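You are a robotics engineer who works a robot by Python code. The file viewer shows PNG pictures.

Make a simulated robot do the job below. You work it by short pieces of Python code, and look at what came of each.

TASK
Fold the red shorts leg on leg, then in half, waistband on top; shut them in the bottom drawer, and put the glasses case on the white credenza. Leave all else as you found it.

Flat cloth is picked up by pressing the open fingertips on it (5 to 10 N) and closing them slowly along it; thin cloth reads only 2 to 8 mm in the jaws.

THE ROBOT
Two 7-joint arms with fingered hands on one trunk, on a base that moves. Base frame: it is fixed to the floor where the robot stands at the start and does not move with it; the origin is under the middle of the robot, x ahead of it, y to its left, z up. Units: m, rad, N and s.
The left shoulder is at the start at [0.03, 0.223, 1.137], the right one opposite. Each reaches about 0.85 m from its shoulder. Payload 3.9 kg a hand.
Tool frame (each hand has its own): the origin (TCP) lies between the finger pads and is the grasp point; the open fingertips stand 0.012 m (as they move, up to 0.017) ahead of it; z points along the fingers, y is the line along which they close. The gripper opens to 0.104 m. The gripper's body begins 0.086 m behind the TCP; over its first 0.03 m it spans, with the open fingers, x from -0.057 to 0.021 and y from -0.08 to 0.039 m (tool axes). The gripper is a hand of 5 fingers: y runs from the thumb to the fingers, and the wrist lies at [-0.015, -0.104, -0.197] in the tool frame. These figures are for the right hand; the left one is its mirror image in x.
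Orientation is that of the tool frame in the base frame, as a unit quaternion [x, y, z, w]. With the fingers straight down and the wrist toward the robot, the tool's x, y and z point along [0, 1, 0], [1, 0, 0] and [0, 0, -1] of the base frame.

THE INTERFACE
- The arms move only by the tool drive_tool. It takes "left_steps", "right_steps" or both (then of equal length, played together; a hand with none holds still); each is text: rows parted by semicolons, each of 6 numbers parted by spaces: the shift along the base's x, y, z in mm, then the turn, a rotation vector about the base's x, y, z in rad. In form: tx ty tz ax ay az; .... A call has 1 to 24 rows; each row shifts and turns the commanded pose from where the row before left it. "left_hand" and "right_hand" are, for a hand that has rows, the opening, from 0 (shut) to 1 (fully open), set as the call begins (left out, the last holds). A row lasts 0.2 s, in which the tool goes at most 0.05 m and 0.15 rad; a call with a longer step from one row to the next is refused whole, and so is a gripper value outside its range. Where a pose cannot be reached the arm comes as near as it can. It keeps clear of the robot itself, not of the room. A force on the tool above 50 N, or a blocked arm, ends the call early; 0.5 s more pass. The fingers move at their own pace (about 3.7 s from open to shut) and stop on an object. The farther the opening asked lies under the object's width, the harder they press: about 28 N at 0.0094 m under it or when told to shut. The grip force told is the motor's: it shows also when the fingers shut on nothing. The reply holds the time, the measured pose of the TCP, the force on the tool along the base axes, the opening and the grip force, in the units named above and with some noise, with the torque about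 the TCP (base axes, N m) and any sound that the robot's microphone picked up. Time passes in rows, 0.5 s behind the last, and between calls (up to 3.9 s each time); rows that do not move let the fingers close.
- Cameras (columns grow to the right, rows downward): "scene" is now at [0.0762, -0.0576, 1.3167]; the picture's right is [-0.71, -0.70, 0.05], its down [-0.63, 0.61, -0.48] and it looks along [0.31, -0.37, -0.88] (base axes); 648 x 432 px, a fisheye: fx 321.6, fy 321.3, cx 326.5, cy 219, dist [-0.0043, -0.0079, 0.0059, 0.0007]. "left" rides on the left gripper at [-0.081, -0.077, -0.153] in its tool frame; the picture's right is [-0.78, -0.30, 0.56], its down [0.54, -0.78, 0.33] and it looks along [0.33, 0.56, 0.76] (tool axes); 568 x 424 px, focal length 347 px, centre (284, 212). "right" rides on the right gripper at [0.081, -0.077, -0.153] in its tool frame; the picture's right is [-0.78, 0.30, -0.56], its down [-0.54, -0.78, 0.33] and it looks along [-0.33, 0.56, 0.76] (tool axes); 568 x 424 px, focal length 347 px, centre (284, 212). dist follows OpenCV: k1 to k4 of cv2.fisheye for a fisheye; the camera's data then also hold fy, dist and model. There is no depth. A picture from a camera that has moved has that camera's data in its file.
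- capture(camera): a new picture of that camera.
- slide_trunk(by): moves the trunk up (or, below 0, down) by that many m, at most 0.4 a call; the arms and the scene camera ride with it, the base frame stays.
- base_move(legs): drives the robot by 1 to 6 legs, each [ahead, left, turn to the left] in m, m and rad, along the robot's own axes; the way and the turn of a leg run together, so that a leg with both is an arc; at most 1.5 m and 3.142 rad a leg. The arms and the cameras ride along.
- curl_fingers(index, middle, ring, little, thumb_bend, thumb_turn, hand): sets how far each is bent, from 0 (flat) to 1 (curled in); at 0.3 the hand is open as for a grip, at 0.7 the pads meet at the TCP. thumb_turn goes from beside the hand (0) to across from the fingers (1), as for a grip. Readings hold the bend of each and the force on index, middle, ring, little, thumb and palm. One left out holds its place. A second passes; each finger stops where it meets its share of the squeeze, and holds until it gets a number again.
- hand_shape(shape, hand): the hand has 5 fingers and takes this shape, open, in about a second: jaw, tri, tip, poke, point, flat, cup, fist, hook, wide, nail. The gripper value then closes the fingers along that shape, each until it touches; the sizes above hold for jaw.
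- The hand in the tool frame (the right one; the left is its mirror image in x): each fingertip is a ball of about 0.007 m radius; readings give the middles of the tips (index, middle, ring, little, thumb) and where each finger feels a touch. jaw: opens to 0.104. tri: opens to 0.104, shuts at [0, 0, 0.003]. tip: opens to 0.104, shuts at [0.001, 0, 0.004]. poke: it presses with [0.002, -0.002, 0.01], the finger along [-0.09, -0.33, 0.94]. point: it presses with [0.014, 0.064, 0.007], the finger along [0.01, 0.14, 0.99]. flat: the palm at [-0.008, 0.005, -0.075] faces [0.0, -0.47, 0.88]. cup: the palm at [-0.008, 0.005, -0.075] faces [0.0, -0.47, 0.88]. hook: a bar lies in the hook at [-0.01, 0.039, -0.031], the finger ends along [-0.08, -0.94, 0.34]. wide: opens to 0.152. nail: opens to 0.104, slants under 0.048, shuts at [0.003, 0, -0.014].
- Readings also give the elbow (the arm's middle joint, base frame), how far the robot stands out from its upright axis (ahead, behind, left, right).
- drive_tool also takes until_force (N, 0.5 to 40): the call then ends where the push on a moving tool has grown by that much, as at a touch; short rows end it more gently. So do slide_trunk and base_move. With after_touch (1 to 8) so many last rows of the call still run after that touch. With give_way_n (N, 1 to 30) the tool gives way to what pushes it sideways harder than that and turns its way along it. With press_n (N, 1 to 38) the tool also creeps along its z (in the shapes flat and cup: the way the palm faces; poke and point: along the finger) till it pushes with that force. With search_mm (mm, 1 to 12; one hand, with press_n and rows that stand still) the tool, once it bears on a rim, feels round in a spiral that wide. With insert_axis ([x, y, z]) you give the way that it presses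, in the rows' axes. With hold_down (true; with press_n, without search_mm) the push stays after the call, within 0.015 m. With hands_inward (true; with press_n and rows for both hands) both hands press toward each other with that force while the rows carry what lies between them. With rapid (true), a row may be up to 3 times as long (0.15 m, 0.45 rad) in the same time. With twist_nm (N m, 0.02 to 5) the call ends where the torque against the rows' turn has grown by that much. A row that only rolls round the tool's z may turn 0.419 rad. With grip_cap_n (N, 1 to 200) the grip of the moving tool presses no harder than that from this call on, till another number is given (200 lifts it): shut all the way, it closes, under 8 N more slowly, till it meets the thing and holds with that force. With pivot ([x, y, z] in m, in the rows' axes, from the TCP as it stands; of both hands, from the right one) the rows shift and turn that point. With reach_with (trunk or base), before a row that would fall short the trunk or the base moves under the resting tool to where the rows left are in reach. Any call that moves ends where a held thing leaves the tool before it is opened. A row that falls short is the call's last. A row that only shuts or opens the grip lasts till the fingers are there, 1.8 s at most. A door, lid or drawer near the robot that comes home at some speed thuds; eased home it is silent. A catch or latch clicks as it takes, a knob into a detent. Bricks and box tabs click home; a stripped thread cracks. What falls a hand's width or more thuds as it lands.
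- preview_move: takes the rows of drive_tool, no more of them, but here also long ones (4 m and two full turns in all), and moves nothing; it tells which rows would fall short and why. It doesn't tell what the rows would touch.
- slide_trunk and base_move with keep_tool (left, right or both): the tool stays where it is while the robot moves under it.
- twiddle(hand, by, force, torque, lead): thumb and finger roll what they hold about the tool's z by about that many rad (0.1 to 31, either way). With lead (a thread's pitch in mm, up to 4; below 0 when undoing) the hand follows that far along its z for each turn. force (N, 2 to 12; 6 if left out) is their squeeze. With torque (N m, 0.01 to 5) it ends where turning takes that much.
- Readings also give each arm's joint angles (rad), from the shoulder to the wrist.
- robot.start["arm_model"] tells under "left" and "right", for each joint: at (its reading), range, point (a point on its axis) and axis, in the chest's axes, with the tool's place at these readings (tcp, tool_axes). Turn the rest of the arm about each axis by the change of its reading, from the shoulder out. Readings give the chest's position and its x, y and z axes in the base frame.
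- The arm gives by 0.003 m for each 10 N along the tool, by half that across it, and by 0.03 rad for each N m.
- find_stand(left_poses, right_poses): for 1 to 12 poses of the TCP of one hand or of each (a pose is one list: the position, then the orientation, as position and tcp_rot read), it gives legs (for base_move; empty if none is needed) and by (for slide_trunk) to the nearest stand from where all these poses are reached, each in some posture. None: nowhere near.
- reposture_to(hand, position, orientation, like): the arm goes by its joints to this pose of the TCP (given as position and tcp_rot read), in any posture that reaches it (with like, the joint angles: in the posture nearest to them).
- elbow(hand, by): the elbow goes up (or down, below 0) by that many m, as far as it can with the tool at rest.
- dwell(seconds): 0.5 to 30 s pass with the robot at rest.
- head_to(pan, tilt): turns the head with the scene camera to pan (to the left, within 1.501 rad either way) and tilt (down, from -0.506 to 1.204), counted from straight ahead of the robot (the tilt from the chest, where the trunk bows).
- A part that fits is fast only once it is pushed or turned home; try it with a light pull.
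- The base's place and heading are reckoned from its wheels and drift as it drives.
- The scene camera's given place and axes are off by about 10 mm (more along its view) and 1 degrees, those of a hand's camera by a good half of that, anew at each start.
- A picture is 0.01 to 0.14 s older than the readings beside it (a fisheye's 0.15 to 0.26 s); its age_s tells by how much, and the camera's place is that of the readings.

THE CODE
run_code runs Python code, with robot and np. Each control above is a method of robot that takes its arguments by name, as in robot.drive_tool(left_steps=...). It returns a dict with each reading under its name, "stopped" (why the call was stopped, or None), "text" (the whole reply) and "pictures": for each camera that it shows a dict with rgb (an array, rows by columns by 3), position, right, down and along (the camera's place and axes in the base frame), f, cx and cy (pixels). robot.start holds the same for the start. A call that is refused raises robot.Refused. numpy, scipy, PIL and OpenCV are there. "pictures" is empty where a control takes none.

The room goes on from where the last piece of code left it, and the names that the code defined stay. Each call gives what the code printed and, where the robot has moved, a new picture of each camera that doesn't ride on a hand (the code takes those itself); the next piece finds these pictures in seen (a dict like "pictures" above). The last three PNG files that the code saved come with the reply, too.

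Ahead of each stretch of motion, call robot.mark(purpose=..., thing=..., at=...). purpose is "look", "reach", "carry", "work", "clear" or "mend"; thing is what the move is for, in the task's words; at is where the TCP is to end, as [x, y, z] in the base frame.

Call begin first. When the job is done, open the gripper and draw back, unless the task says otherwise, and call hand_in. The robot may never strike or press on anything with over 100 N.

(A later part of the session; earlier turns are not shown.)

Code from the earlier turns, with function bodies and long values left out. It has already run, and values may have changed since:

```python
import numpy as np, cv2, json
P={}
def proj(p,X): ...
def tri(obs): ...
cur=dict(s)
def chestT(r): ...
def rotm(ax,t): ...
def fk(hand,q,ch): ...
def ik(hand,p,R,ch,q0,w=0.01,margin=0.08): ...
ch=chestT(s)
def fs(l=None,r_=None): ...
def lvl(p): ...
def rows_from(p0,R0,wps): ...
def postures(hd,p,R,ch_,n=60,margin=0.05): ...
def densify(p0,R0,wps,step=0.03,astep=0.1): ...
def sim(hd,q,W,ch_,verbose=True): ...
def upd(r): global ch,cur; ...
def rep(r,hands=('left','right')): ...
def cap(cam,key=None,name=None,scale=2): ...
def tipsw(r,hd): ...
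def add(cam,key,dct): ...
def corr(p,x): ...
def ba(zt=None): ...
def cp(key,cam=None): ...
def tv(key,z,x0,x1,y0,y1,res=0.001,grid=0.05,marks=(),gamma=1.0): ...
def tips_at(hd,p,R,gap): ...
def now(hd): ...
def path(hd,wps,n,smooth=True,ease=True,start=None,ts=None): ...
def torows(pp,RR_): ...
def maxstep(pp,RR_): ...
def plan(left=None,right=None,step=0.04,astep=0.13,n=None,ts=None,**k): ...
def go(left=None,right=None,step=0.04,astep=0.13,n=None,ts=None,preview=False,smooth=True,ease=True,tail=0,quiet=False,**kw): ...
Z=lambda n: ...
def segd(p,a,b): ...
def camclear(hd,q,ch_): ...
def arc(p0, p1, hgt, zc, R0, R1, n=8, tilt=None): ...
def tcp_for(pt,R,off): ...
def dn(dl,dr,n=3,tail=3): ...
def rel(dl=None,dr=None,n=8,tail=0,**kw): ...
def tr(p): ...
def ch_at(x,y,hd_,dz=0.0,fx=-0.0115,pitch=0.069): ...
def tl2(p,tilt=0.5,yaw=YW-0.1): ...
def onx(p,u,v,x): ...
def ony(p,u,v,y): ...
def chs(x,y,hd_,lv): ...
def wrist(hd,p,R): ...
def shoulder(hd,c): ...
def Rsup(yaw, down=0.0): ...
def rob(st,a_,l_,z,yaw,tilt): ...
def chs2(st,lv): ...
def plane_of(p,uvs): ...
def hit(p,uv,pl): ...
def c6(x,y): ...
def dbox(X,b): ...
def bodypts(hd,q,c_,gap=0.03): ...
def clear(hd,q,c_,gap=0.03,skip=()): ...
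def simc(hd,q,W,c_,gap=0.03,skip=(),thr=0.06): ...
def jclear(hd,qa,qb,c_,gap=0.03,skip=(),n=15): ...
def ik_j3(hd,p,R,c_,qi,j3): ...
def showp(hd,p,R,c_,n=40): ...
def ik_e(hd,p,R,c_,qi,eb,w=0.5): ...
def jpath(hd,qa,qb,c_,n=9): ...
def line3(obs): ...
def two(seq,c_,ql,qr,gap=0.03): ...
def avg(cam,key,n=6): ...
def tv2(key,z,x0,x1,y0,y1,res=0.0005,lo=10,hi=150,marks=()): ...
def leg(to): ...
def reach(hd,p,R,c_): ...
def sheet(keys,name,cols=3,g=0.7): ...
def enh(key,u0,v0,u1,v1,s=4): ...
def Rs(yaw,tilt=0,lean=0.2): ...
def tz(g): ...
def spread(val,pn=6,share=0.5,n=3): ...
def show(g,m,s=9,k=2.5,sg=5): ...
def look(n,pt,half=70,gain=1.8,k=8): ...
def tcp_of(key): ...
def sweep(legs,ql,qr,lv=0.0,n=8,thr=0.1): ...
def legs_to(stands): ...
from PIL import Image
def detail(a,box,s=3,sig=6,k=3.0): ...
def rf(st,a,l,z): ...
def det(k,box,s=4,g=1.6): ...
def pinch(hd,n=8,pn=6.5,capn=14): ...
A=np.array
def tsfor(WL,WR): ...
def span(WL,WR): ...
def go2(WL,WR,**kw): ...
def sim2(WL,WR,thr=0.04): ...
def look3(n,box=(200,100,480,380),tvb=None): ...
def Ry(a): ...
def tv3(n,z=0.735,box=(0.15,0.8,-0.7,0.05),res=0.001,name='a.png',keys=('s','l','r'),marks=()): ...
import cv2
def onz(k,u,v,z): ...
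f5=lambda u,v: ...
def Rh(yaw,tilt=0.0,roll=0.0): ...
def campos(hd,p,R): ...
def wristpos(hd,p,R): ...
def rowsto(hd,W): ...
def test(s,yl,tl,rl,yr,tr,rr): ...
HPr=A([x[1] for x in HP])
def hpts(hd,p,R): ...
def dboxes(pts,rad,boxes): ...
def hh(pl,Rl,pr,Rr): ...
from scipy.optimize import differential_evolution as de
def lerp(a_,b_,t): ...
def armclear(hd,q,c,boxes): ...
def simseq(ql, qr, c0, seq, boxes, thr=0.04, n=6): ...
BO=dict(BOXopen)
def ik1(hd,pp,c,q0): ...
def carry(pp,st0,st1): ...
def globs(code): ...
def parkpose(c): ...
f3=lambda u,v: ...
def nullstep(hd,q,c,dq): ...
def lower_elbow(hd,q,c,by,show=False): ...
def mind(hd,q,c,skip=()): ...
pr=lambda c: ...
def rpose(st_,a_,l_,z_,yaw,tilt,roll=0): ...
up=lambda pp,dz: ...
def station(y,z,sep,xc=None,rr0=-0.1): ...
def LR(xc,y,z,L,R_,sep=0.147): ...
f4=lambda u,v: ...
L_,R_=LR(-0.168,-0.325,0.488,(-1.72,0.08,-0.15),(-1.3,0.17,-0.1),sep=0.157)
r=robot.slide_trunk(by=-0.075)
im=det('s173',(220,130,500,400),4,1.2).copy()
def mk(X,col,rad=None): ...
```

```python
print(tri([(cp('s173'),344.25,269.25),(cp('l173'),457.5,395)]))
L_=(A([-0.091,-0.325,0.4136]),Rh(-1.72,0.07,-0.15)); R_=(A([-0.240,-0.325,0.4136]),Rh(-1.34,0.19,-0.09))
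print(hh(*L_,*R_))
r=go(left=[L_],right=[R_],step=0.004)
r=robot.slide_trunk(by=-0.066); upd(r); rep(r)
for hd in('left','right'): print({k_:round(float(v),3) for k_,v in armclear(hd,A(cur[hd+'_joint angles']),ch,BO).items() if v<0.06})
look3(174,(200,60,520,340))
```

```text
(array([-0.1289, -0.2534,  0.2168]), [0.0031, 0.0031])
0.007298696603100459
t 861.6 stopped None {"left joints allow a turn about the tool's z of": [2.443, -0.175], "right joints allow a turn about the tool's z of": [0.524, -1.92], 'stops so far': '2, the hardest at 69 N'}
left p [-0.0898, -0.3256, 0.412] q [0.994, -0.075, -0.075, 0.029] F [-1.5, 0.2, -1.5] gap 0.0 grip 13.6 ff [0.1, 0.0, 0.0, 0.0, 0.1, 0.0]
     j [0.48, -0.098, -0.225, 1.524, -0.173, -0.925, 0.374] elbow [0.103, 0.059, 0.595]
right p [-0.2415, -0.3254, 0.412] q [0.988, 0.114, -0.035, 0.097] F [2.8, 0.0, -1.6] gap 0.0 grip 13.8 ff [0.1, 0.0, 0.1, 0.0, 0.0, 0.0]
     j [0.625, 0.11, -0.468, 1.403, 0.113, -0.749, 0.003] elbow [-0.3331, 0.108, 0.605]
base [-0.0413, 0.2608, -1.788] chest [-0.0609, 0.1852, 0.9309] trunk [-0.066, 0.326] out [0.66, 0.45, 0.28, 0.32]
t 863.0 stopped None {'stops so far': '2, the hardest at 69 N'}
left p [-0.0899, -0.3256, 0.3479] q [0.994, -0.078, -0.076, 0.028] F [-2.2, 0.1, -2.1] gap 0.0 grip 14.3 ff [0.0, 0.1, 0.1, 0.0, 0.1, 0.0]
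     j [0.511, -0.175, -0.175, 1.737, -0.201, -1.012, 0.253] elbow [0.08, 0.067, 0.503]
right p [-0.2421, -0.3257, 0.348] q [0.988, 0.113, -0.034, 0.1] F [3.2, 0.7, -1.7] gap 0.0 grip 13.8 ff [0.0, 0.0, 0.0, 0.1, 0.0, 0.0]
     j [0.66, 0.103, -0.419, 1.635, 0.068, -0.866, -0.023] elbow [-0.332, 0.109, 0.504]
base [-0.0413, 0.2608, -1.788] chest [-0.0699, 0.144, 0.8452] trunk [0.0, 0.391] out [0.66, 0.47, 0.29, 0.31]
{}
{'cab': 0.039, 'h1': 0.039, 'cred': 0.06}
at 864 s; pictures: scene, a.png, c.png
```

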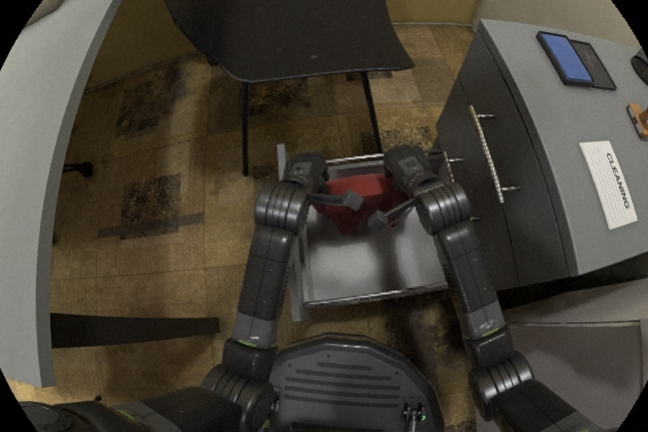

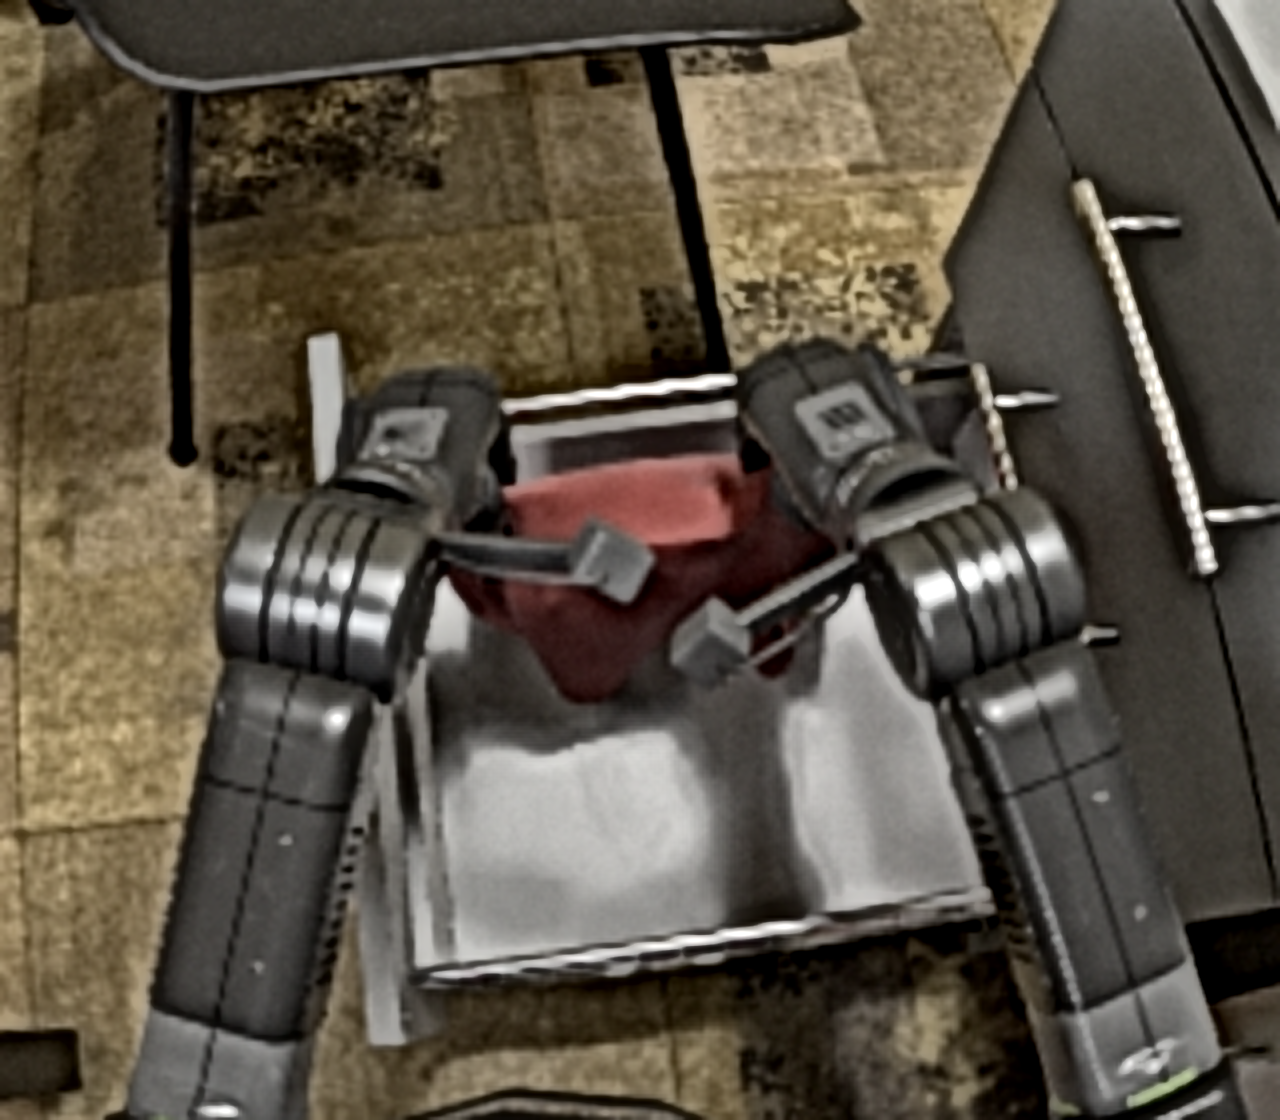

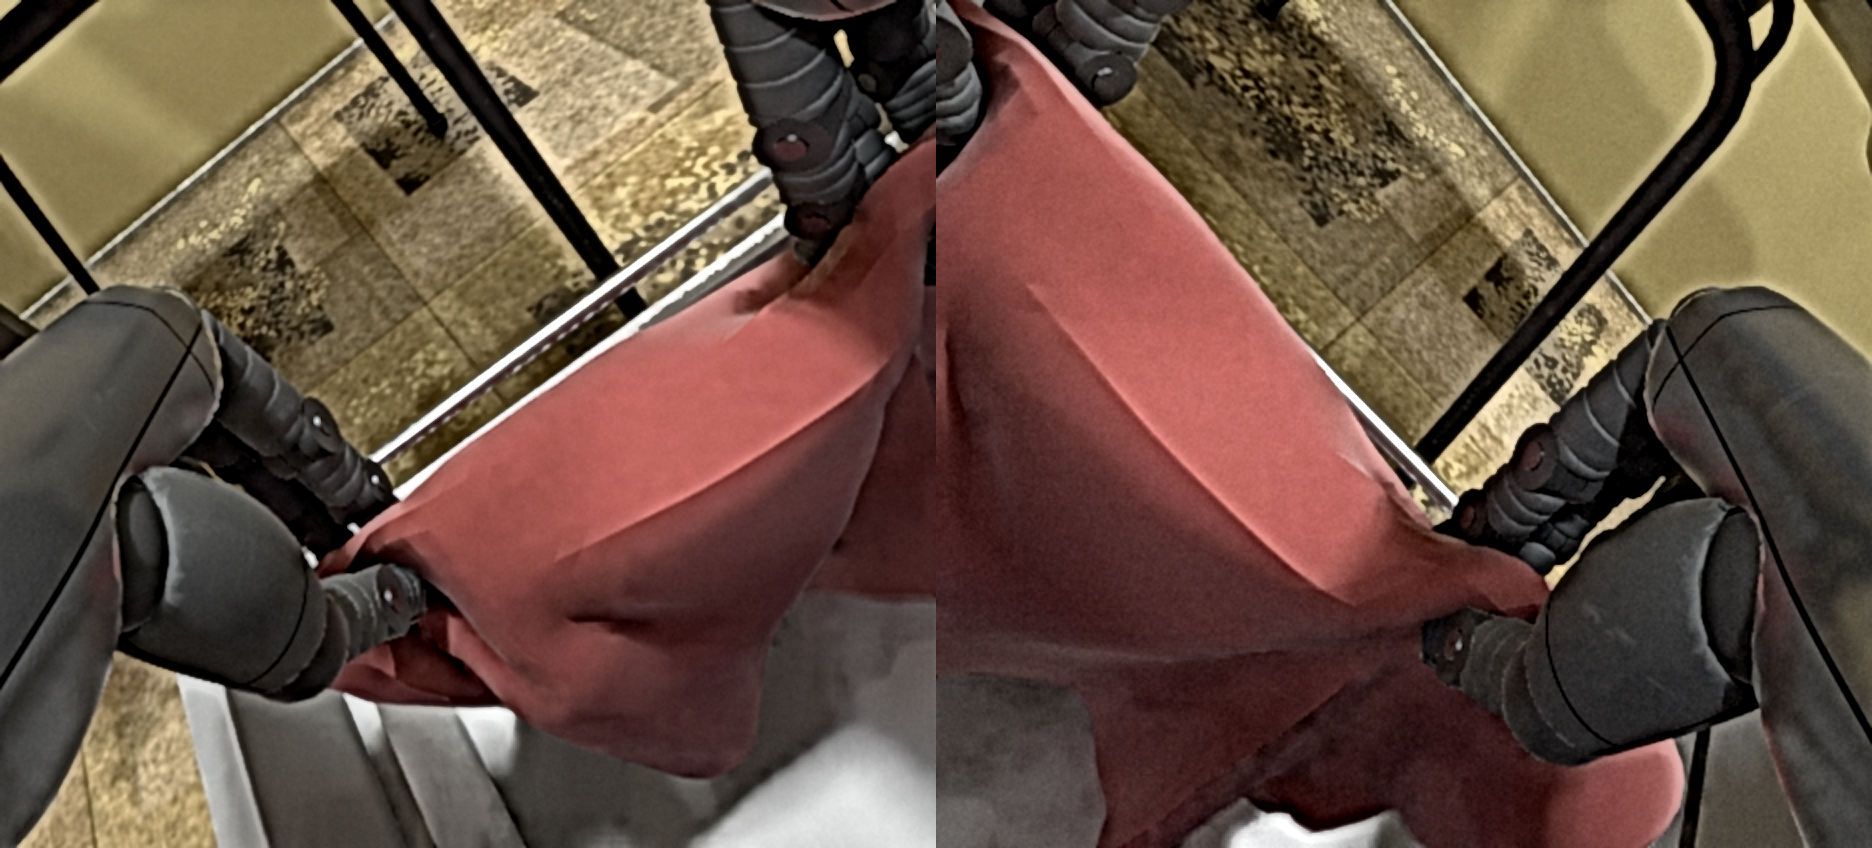

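```python
avg('left','l174',12); avg('right','r174',12); avg('scene','s174',16)
def gam(k_,box,sc,g=0.5,mx=170):
    a_=P[k_]['rgb'].astype(np.float32)[box[1]:box[3],box[0]:box[2]]
    a_=cv2.resize(a_,None,fx=sc,fy=sc,interpolation=cv2.INTER_CUBIC)
    a_=255*np.clip(a_/mx,0,1)**g
    bl=cv2.GaussianBlur(a_,(0,0),sc*4); return np.clip(a_+1.0*(a_-bl),0,255).astype(np.uint8)
Image.fromarray(np.hstack([gam('l174',(240,230,568,424),3),gam('r174',(0,230,328,424),3)])).save('a.png')
Image.fromarray(gam('s174',(300,160,430,250),10,mx=130)).save('b.png')
```

```text
at 865 s; pictures: a.png, b.png
```

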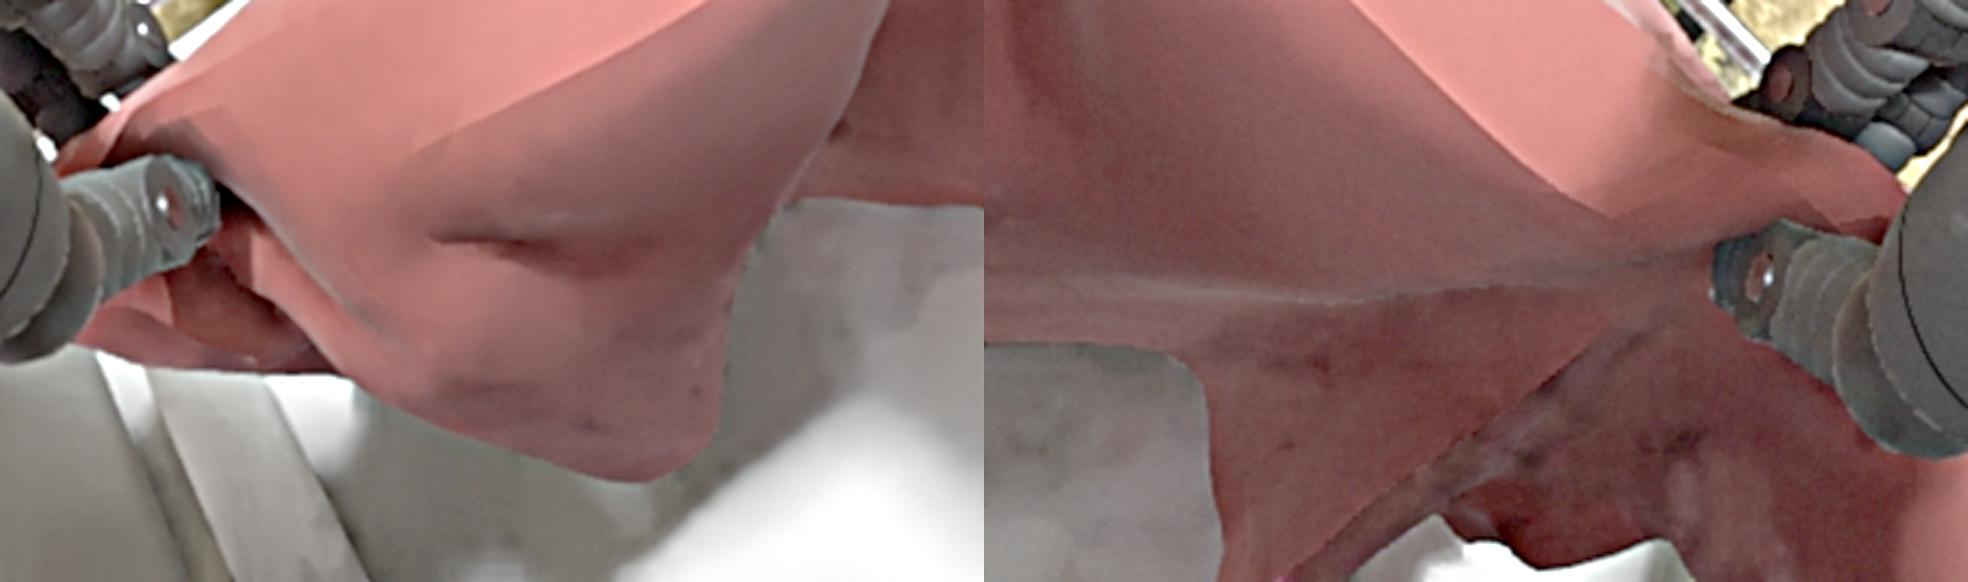

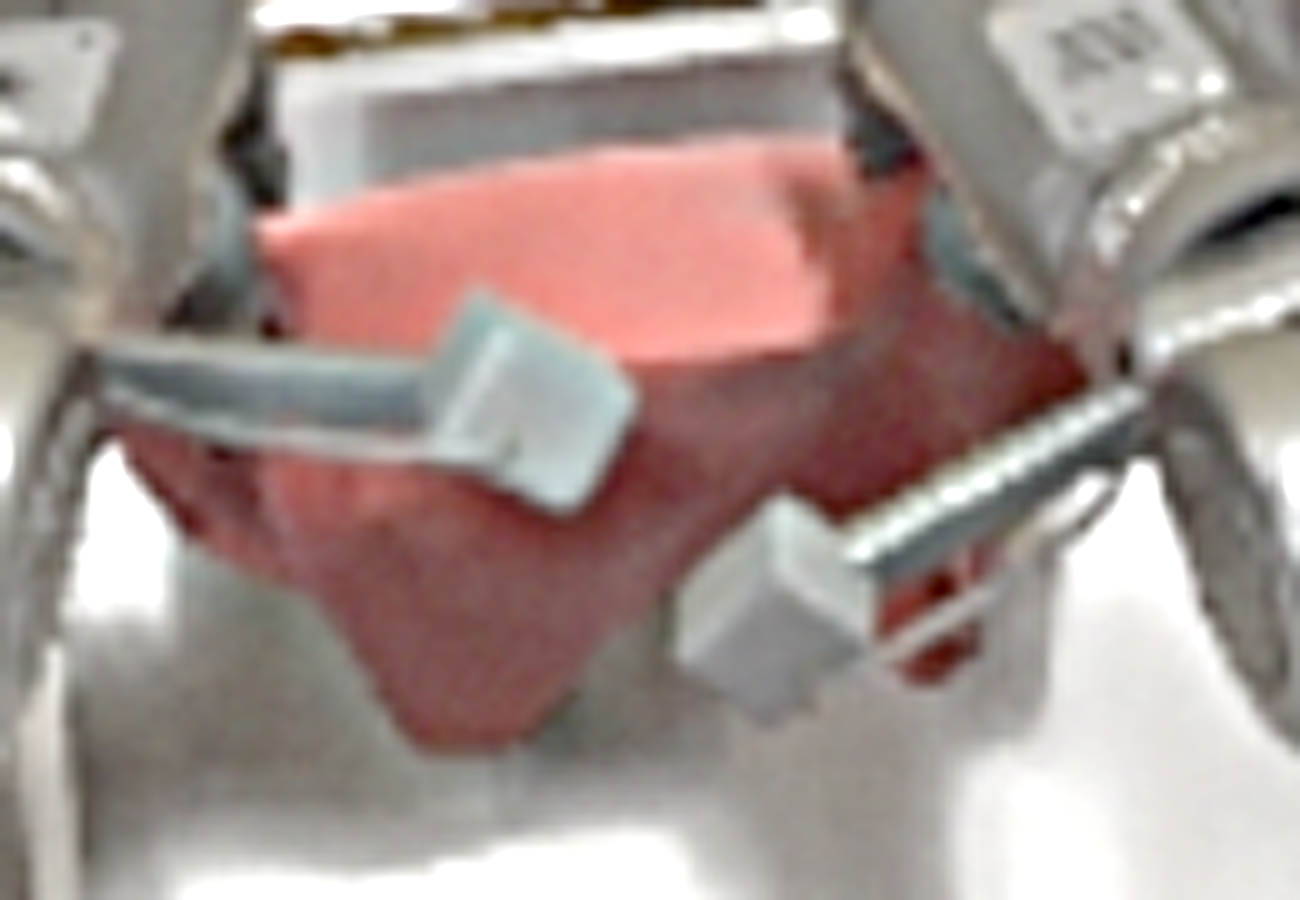

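```python
HPr[0]=0.046
def station(y,z,sep,prev,cl=0.016,xr=(-0.2,-0.15)):
    def f_(v,ret=False):
        x,yl,tl,rl,yr,tr,rr=v
        pl=A([x+sep/2,y,z]); pr=A([x-sep/2,y,z]); Rl=Rh(yl,tl,rl); Rr=Rh(yr,tr,rr)
        dl=dboxes(hpts('left',pl,Rl),HPr,BO); dr=dboxes(hpts('right',pr,Rr),HPr,BO); d=hh(pl,Rl,pr,Rr)
        m=min(min(dl.values()),min(dr.values()),d+0.008)
        if ret: return min(dl,key=dl.get),round(min(dl.values()),3),min(dr,key=dr.get),round(min(dr.values()),3),round(d,3)
        dv=A(v)-prev
        return -min(m,cl)+0.01*(100*dv[0]**2+(dv[1:]**2).sum())+0.003*((tl-0.1)**2+(tr-0.1)**2)
    s_=de(f_,[xr,(-2.2,-1.3),(-0.6,0.5),(-0.35,0.3),(-2.0,-1.0),(-0.6,0.5),(-0.3,0.3)],seed=1,maxiter=80,popsize=12,tol=1e-7)
    print(y,z,sep,np.round(s_.x,3),f_(s_.x,True)); return s_.x
v=A([-0.168,-1.72,0.07,-0.15,-1.34,0.19,-0.09]); ST=[]
for y,z in [(-0.40,0.32),(-0.40,0.282),(-0.33,0.277),(-0.25,0.252),(-0.195,0.21),(-0.165,0.155),(-0.16,0.108)]:
    v=station(y,z,0.15,v); ST.append((y,z,v))
```

```text
-0.4 0.32 0.15 [-0.168 -1.723  0.072 -0.16  -1.334  0.176 -0.088] ('dfront', np.float64(0.04), 'h2', np.float64(0.05), np.float64(0.008))
-0.4 0.282 0.15 [-0.168 -1.726  0.076 -0.167 -1.328  0.163 -0.086] ('dfar', np.float64(0.029), 'dfar', np.float64(0.03), np.float64(0.008))
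-0.33 0.277 0.15 [-0.168 -1.728  0.079 -0.173 -1.323  0.152 -0.084] ('dfront', np.float64(0.029), 'h2', np.float64(0.04), np.float64(0.008))
-0.25 0.252 0.15 [-0.168 -1.731  0.082 -0.178 -1.32   0.143 -0.082] ('dfront', np.float64(0.018), 'h2', np.float64(0.041), np.float64(0.008))
-0.195 0.21 0.15 [-0.173 -1.715  0.074 -0.158 -1.298  0.149 -0.078] ('dfront', np.float64(0.016), 'dnear', np.float64(0.027), np.float64(0.008))
-0.165 0.155 0.15 [-0.178 -1.788 -0.178 -0.143 -1.181 -0.154  0.065] ('dnear', np.float64(0.016), 'dnear', np.float64(0.016), np.float64(0.012))
-0.16 0.108 0.15 [-0.184 -1.799 -0.264 -0.066 -1.135 -0.19   0.152] ('dnear', np.float64(0.016), 'cab', np.float64(0.016), np.float64(0.01))
at 865 s; pictures: none, as the robot has not moved
```

```python
def mkseq(ST,sep=0.15): return [(None,*LR(v[0],y,z,v[1:4],v[4:7],sep=sep)) for y,z,v in ST]
ST[5]=(-0.17,0.158,A([-0.178,-1.78,-0.17,-0.14,-1.22,-0.10,0.0]))
ST[6]=(-0.163,0.11,A([-0.183,-1.80,-0.28,-0.08,-1.18,-0.19,0.08]))
seq=mkseq(ST)
_=simseq(A(cur['left_joint angles']),A(cur['right_joint angles']),ch,seq,BO,thr=0.03)
```

```text
l [-0.093 -0.4    0.32 ] [ 0.73 -0.14 -0.12  1.4  -0.13 -0.88  0.25] mrg 0.26 err 0.000 elb [ 0.08 -0.01  0.51]
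   r [-0.243 -0.4    0.32 ] [ 0.89  0.03 -0.43  1.24  0.13 -0.72 -0.06] mrg 0.43 err 0.000 elb [-0.32  0.03  0.52]
      hh 0.008 {'ra:cab': 0.027}
   l [-0.093 -0.4    0.282] [ 0.74 -0.13 -0.11  1.27 -0.12 -0.75  0.26] mrg 0.27 err 0.000 elb [ 0.08 -0.01  0.51]
   r [-0.243 -0.4    0.282] [ 0.91  0.02 -0.44  1.08  0.15 -0.6  -0.09] mrg 0.42 err 0.000 elb [-0.32  0.02  0.53]
      hh 0.008 {'ra:cab': 0.027, 'lh:dfront': 0.03, 'lh:dfar': 0.029, 'rh:dfar': 0.03}
   l [-0.093 -0.33   0.277] [ 0.53 -0.16 -0.15  1.48 -0.17 -0.75  0.27] mrg 0.24 err 0.000 elb [0.09 0.06 0.5 ]
   r [-0.243 -0.33   0.277] [ 0.7   0.09 -0.43  1.37  0.11 -0.67 -0.06] mrg 0.49 err 0.000 elb [-0.33  0.09  0.51]
      hh 0.008 {'lh:dfront': 0.029, 'ra:cab': 0.03}
   l [-0.093 -0.25   0.252] [ 0.31 -0.19 -0.18  1.59 -0.25 -0.64  0.29] mrg 0.21 err 0.000 elb [0.09 0.13 0.51]
   r [-0.243 -0.25   0.252] [ 0.48  0.15 -0.42  1.53  0.06 -0.62 -0.04] mrg 0.55 err 0.000 elb [-0.33  0.17  0.5 ]
      hh 0.008 {'lh:dfront': 0.018}
   l [-0.098 -0.195  0.21 ] [ 0.19 -0.27 -0.14  1.5  -0.4  -0.47  0.34] mrg 0.13 err 0.000 elb [0.07 0.17 0.52]
   r [-0.248 -0.195  0.21 ] [ 0.36  0.2  -0.43  1.49  0.07 -0.45 -0.05] mrg 0.60 err 0.000 elb [-0.34  0.21  0.5 ]
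      hh 0.008 {'lh:dfront': 0.016, 'lh:dinner': 0.028, 'rh:dnear': 0.027}
   l [-0.103 -0.17   0.158] [ 0.32 -0.24 -0.16  1.3  -0.3  -0.64  0.3 ] mrg 0.16 err 0.000 elb [0.07 0.13 0.51]
   r [-0.253 -0.17   0.158] [ 0.51  0.25 -0.56  1.3   0.29 -0.61 -0.12] mrg 0.65 err 0.000 elb [-0.36  0.16  0.51]
      hh 0.008 {'lh:dfront': 0.016, 'lh:dinner': 0.022, 'rh:dnear': 0.015, 'lh:dnear': 0.02, 'ra:cred': 0.026}
   l [-0.108 -0.163  0.11 ] [ 0.47 -0.27 -0.12  1.   -0.4  -0.62  0.36] mrg 0.13 err 0.000 elb [0.06 0.08 0.51]
   r [-0.258 -0.163  0.11 ] [ 0.65  0.23 -0.65  1.    0.55 -0.54 -0.29] mrg 0.63 err 0.000 elb [-0.37  0.12  0.51]
      hh 0.002 {'lh:dfront': 0.016, 'lh:dinner': 0.021, 'lh:dnear': 0.02, 'ra:cab': 0.014, 'ra:cred': 0.023, 'rh:dnear': 0.015, 'la:dfront': 0.023}
at 865 s; pictures: none, as the robot has not moved
```

```python
r=robot.elbow(hand='right',by=-0.02); upd(r); rep(r,('right',))
ST[6]=(-0.163,0.11,A([-0.183,-1.80,-0.30,-0.10,-1.16,-0.17,0.08]))
seq=mkseq(ST)
_=simseq(A(cur['left_joint angles']),A(cur['right_joint angles']),ch,seq,BO,thr=0.025)
r=go2([x[1] for x in seq[:2]],[x[2] for x in seq[:2]],step=0.012)
avg('left','l175',8); avg('right','r175',8); avg('scene','s175',12)
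Image.fromarray(np.hstack([gam('l175',(100,0,568,424),2),gam('r175',(0,0,468,424),2)])).save('a.png')
Image.fromarray(gam('s175',(270,120,470,270),6,mx=140)).save('b.png')
```

```text
t 865.4 stopped None {'stops so far': '2, the hardest at 69 N'}
right p [-0.242, -0.3254, 0.3461] q [0.988, 0.112, -0.035, 0.099] F [3.2, 0.2, -1.3] gap 0.0 grip 14.4 ff [0.0, 0.0, 0.0, 0.0, 0.0, 0.0]
     j [0.658, 0.103, -0.419, 1.632, 0.066, -0.862, -0.021] elbow [-0.332, 0.109, 0.504]
base [-0.0413, 0.2608, -1.788] chest [-0.0701, 0.1436, 0.845] trunk [0.0, 0.391] out [0.66, 0.47, 0.29, 0.31]
   l [-0.093 -0.4    0.32 ] [ 0.73 -0.14 -0.12  1.41 -0.13 -0.88  0.25] mrg 0.26 err 0.000 elb [ 0.08 -0.01  0.51]
   r [-0.243 -0.4    0.32 ] [ 0.89  0.03 -0.43  1.24  0.13 -0.72 -0.06] mrg 0.43 err 0.000 elb [-0.32  0.03  0.52]
      hh 0.008 {}
   l [-0.093 -0.4    0.282] [ 0.74 -0.13 -0.11  1.27 -0.12 -0.75  0.26] mrg 0.27 err 0.000 elb [ 0.08 -0.01  0.51]
   r [-0.243 -0.4    0.282] [ 0.91  0.02 -0.44  1.08  0.15 -0.6  -0.08] mrg 0.42 err 0.000 elb [-0.32  0.02  0.53]
      hh 0.008 {}
   l [-0.093 -0.33   0.277] [ 0.53 -0.16 -0.15  1.49 -0.17 -0.76  0.27] mrg 0.24 err 0.000 elb [0.09 0.06 0.5 ]
   r [-0.243 -0.33   0.277] [ 0.7   0.09 -0.43  1.37  0.11 -0.67 -0.06] mrg 0.49 err 0.000 elb [-0.33  0.09  0.51]
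      hh 0.008 {}
   l [-0.093 -0.25   0.252] [ 0.3  -0.19 -0.18  1.59 -0.25 -0.64  0.3 ] mrg 0.21 err 0.000 elb [0.09 0.13 0.51]
   r [-0.243 -0.25   0.252] [ 0.48  0.15 -0.42  1.53  0.06 -0.62 -0.04] mrg 0.55 err 0.000 elb [-0.33  0.17  0.5 ]
      hh 0.008 {'lh:dfront': 0.018}
   l [-0.098 -0.195  0.21 ] [ 0.19 -0.27 -0.15  1.5  -0.4  -0.47  0.34] mrg 0.13 err 0.000 elb [0.07 0.17 0.52]
   r [-0.248 -0.195  0.21 ] [ 0.36  0.2  -0.43  1.49  0.07 -0.45 -0.05] mrg 0.60 err 0.000 elb [-0.34  0.21  0.5 ]
      hh 0.008 {'lh:dfront': 0.016}
   l [-0.103 -0.17   0.158] [ 0.32 -0.24 -0.16  1.3  -0.3  -0.64  0.3 ] mrg 0.16 err 0.000 elb [0.07 0.13 0.51]
   r [-0.253 -0.17   0.158] [ 0.51  0.25 -0.56  1.3   0.29 -0.61 -0.12] mrg 0.65 err 0.000 elb [-0.36  0.16  0.51]
      hh 0.008 {'lh:dfront': 0.016, 'rh:dnear': 0.015, 'lh:dnear': 0.02, 'lh:dinner': 0.022}
   l [-0.108 -0.163  0.11 ] [ 0.48 -0.26 -0.12  1.   -0.35 -0.64  0.34] mrg 0.14 err 0.000 elb [0.06 0.08 0.51]
   r [-0.258 -0.163  0.11 ] [ 0.65  0.24 -0.67  1.    0.59 -0.51 -0.32] mrg 0.65 err 0.000 elb [-0.37  0.12  0.51]
      hh 0.009 {'lh:dfront': 0.014, 'lh:dinner': 0.021, 'lh:dnear': 0.021, 'ra:cred': 0.02, 'rh:dnear': 0.013, 'ra:cab': 0.012, 'la:dfront': 0.02}
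span 0.15 0.152 0.15
t 869.6 stopped None {"left joints allow a turn about the tool's z of": [0.698, -1.745], "right joints allow a turn about the tool's z of": [0.873, -1.222], 'stops so far': '2, the hardest at 69 N'}
left p [-0.0917, -0.4011, 0.2817] q [0.993, -0.078, -0.086, 0.03] F [-0.9, 0.2, -1.1] gap 0.0 grip 13.9 ff [0.0, 0.1, 0.1, 0.0, 0.1, 0.1]
     j [0.829, 0.141, -0.522, 1.274, -0.035, -0.777, 0.703] elbow [0.153, -0.051, 0.519]
right p [-0.2422, -0.3998, 0.2819] q [0.989, 0.117, -0.034, 0.087] F [2.2, 0.3, -1.2] gap 0.0 grip 13.5 ff [0.0, 0.0, 0.0, 0.0, 0.1, 0.0]
     j [0.956, 0.099, -0.62, 1.091, 0.141, -0.592, 0.12] elbow [-0.3471, 0.02, 0.533]
base [-0.0413, 0.2608, -1.788] chest [-0.0699, 0.1426, 0.8447] trunk [0.0, 0.391] out [0.73, 0.46, 0.33, 0.32]
at 870 s; pictures: scene, a.png, b.png
```

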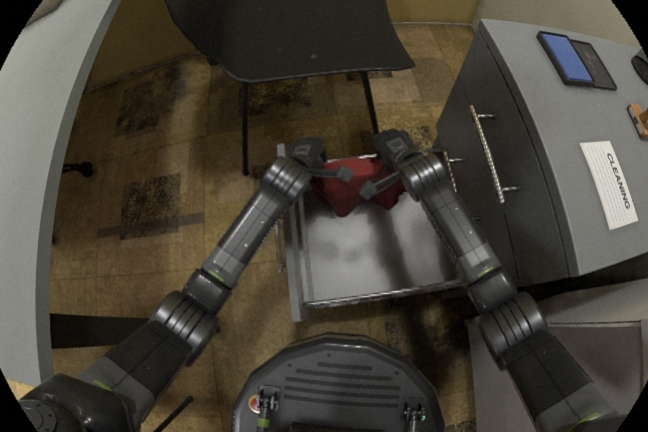

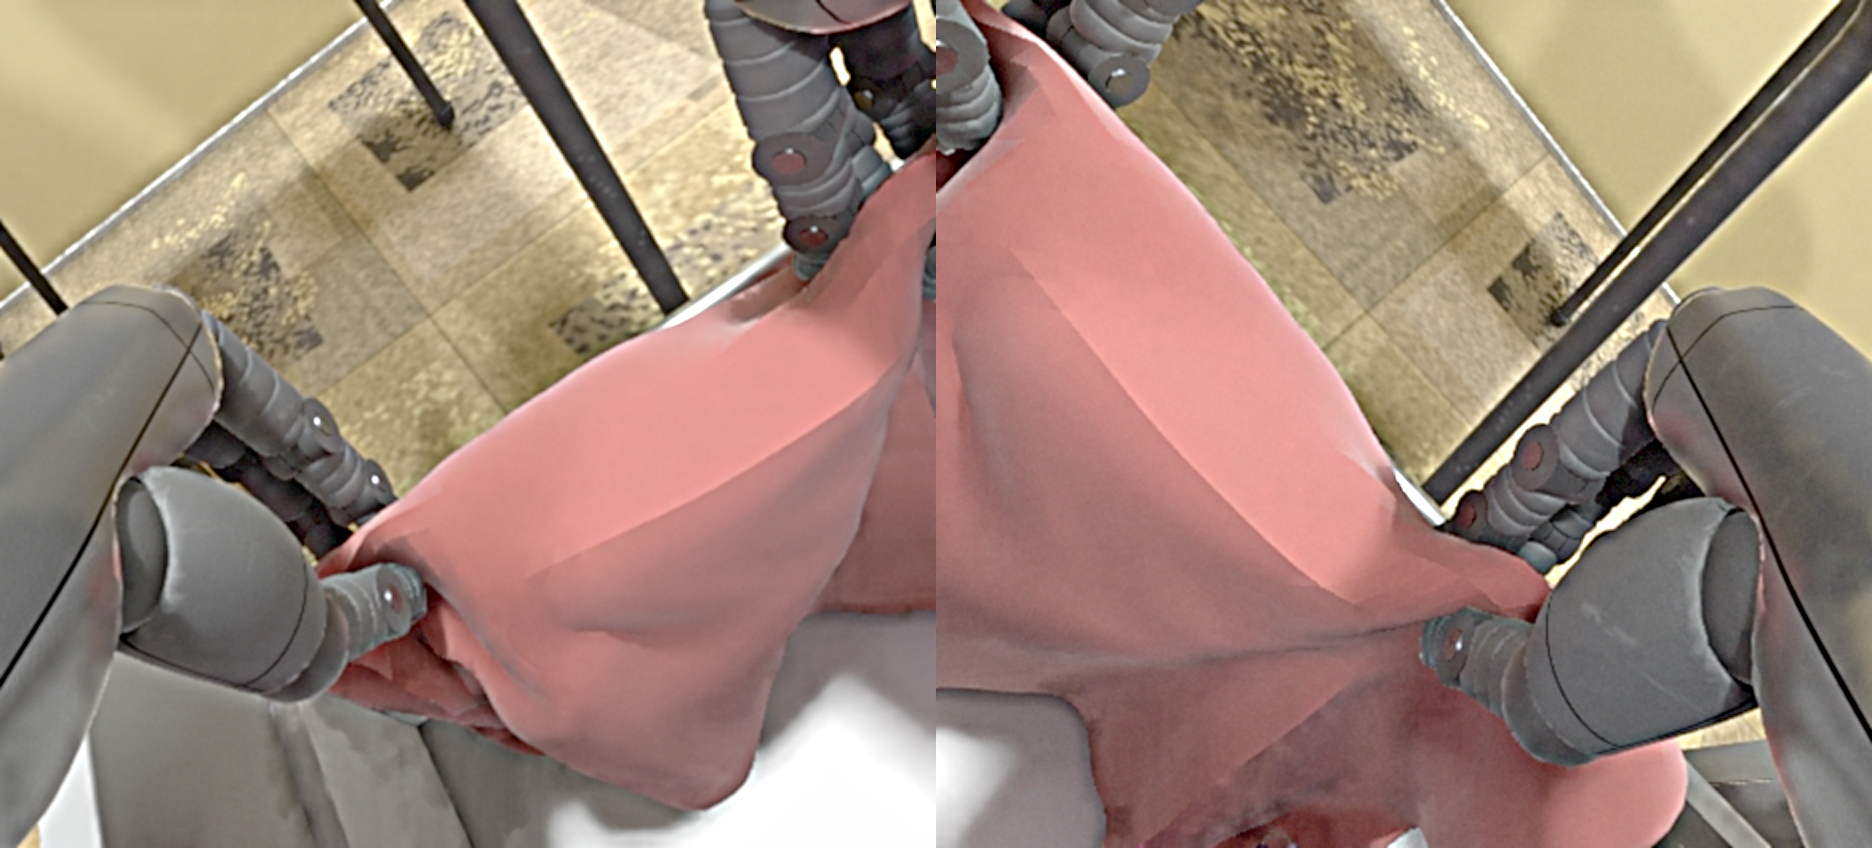

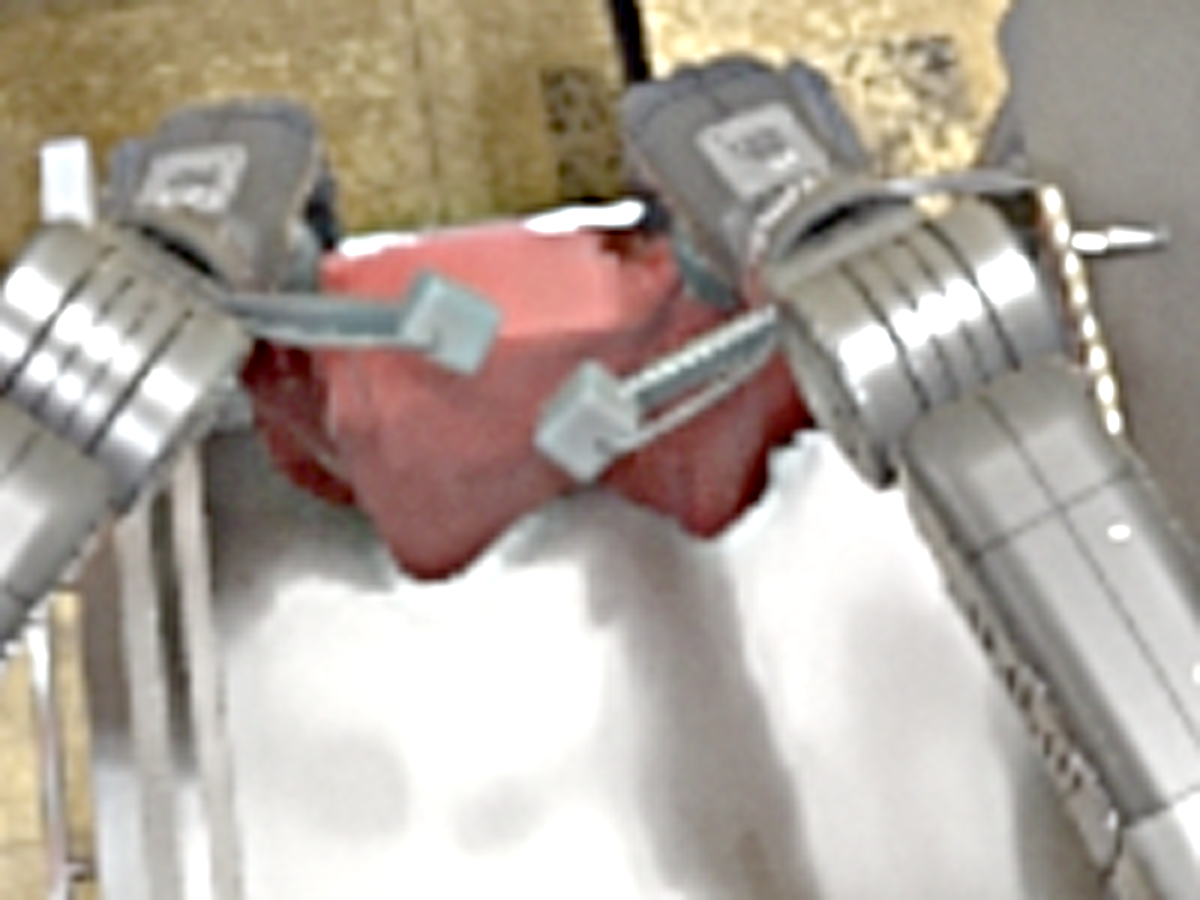

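```python
print(tri([(cp('s175'),342,216.3),(cp('l175'),452.5,405)]), onz('s175',270+705/6,120+538/6,0.078), onz('s175',270+592/6,120+490/6,0.078))
def look4(n,box=(270,130,470,320)):
    avg('left','l%d'%n,8); avg('right','r%d'%n,8); avg('scene','s%d'%n,12)
    Image.fromarray(np.hstack([gam('l%d'%n,(100,0,568,424),2,g=0.65),gam('r%d'%n,(0,0,468,424),2,g=0.65)])).save('a.png')
    Image.fromarray(gam('s%d'%n,box,6,g=0.6,mx=150)).save('b.png')
    for hd in('left','right'): print({k_:round(float(v),3) for k_,v in armclear(hd,A(cur[hd+'_joint angles']),ch,BO).items() if v<0.05})
r=go2([x[1] for x in seq[2:4]],[x[2] for x in seq[2:4]],step=0.012)
look4(176)
```

```text
(array([-0.1244, -0.3238,  0.0947]), [0.0033, 0.0033]) [-0.264  -0.3303  0.078 ] [-0.2124 -0.3622  0.078 ]
span 0.15 0.151 0.15
t 873.4 stopped None {"left joints allow a turn about the tool's z of": [5.934, -0.698], "right joints allow a turn about the tool's z of": [0.524, -3.665], 'stops so far': '2, the hardest at 69 N'}
left p [-0.0925, -0.2501, 0.2526] q [0.992, -0.082, -0.091, 0.034] F [-0.9, 0.0, -1.0] gap 0.0 grip 14.2 ff [0.0, 0.1, 0.0, 0.1, 0.1, 0.1]
     j [0.475, 0.209, -0.646, 1.593, -0.342, -0.789, 0.981] elbow [0.198, 0.057, 0.502]
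right p [-0.2431, -0.2501, 0.2526] q [0.989, 0.12, -0.029, 0.076] F [2.1, 0.0, -1.3] gap 0.0 grip 14.0 ff [0.0, 0.0, 0.1, 0.0, 0.1, 0.1]
     j [0.539, 0.253, -0.574, 1.534, -0.002, -0.625, 0.195] elbow [-0.368, 0.158, 0.506]
base [-0.0413, 0.2608, -1.788] chest [-0.0698, 0.1441, 0.845] trunk [0.0, 0.391] out [0.59, 0.47, 0.35, 0.37]
{'table': 0.028}
{'cab': 0.038, 'h2': 0.049, 'cred': 0.024}
at 874 s; pictures: scene, a.png, b.png
```

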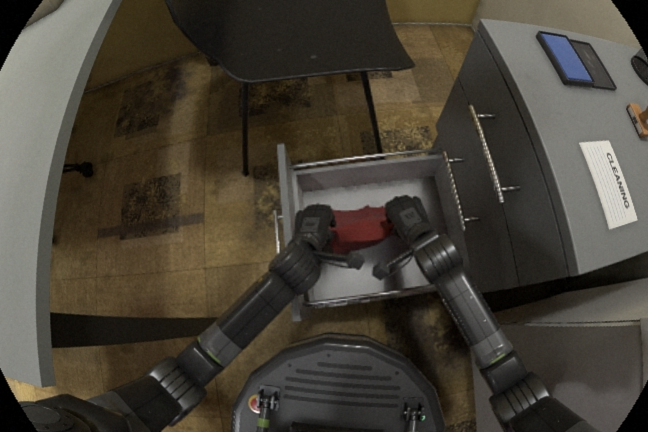

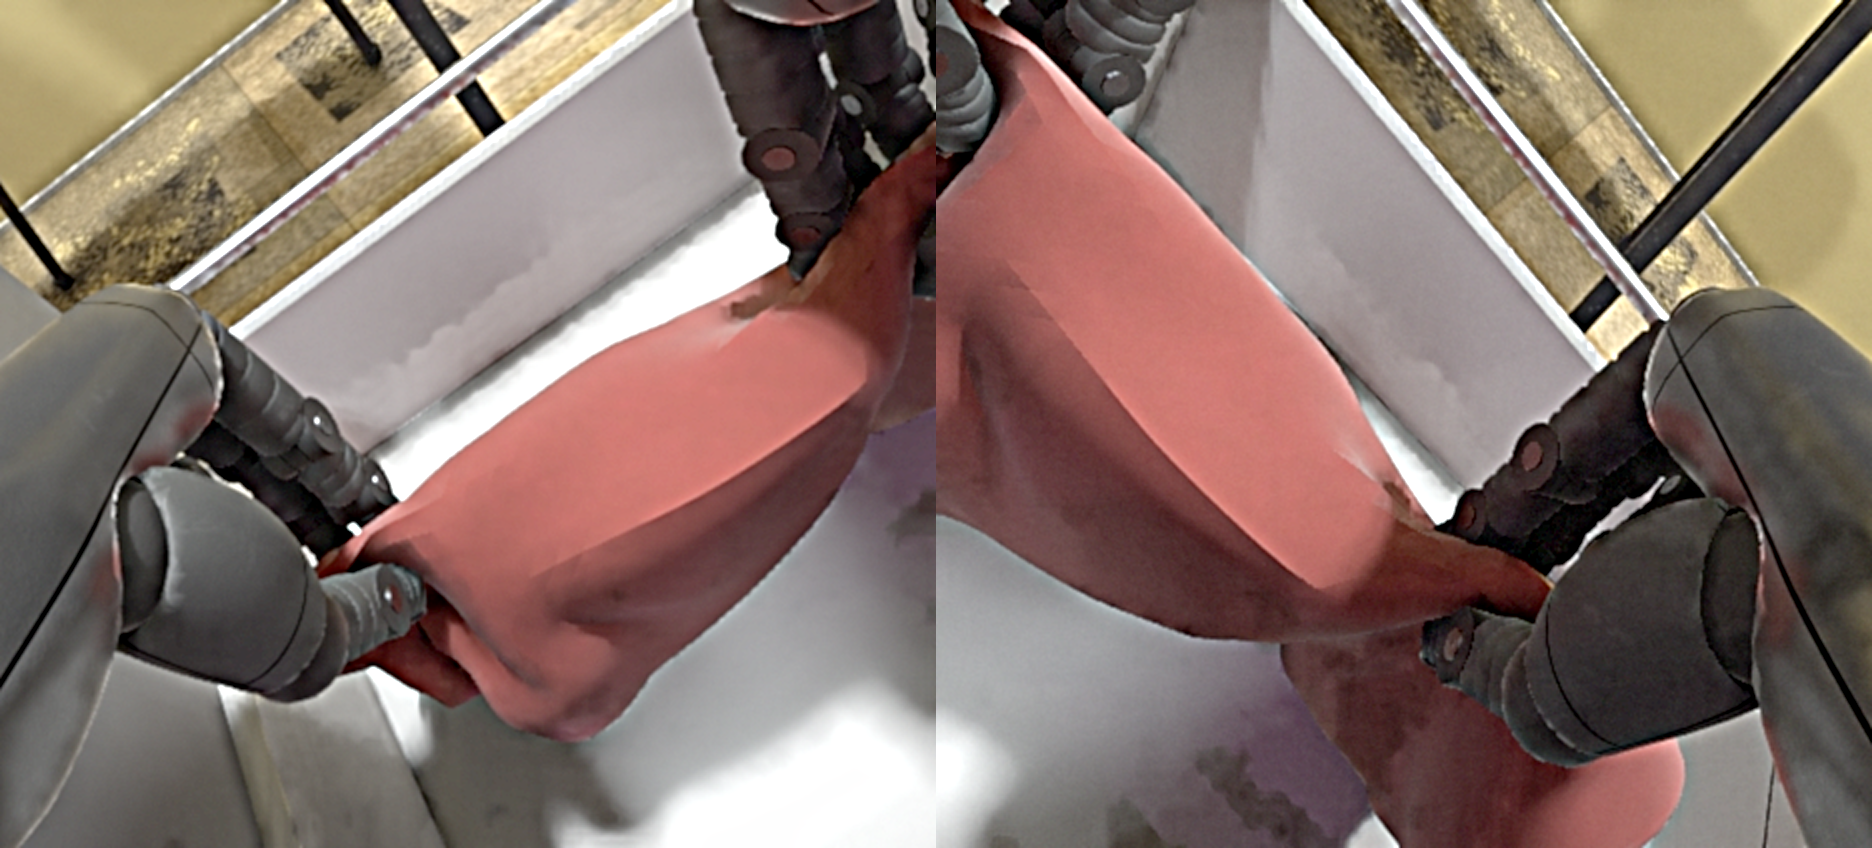

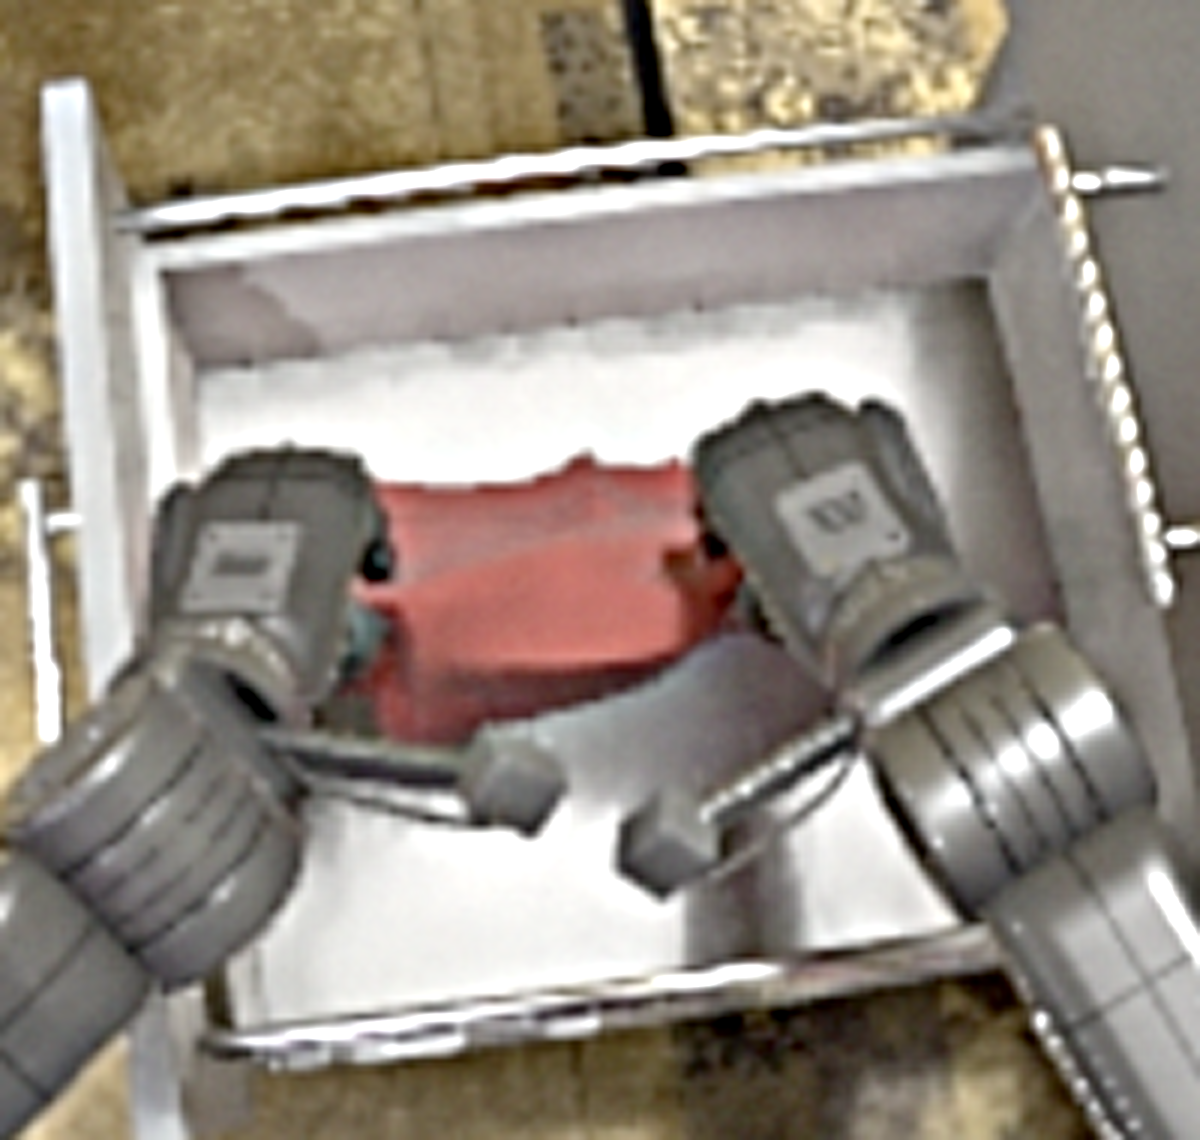

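```python
f6=lambda u,v:(270+u/6,130+v/6)
for u,v in [(390,484),(480,487),(583,455),(680,460)]: print([onz('s176',*f6(u,v),z_) for z_ in(0.085,0.11)])
print('near',onz('s176',*f6(430,742),0.15),tri([(cp('s176'),*f6(420,742)),(cp('l176'),100+580/2,741/2)]))
v=ST[3][2]
for y,z in [(-0.21,0.205),(-0.19,0.17),(-0.185,0.15),(-0.18,0.13)]:
    v=station(y,z,0.15,v,cl=0.014)
```

```text
[array([-0.11  , -0.3459,  0.085 ]), array([-0.1098, -0.3379,  0.11  ])]
[array([-0.1531, -0.3385,  0.085 ]), array([-0.1517, -0.3308,  0.11  ])]
[array([-0.2053, -0.348 ,  0.085 ]), array([-0.2025, -0.34  ,  0.11  ])]
[array([-0.2523, -0.3392,  0.085 ]), array([-0.2481, -0.3315,  0.11  ])]
near [-0.1122 -0.206   0.15  ] (array([-0.1071, -0.1987,  0.1827]), [0.0021, 0.0021])
-0.21 0.205 0.15 [-0.172 -1.723  0.074 -0.159 -1.313  0.143 -0.078] ('dfront', np.float64(0.014), 'dnear', np.float64(0.04), np.float64(0.006))
-0.19 0.17 0.15 [-0.175 -1.7    0.056 -0.132 -1.301  0.155 -0.068] ('dfront', np.float64(0.014), 'dnear', np.float64(0.018), np.float64(0.006))
-0.185 0.15 0.15 [-0.179 -1.689  0.01  -0.118 -1.24   0.075 -0.031] ('dfront', np.float64(0.014), 'dnear', np.float64(0.014), np.float64(0.006))
-0.18 0.13 0.15 [-0.181 -1.708 -0.079 -0.091 -1.178 -0.032  0.023] ('dfront', np.float64(0.014), 'dnear', np.float64(0.014), np.float64(0.006))
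at 874 s; pictures: none, as the robot has not moved
```

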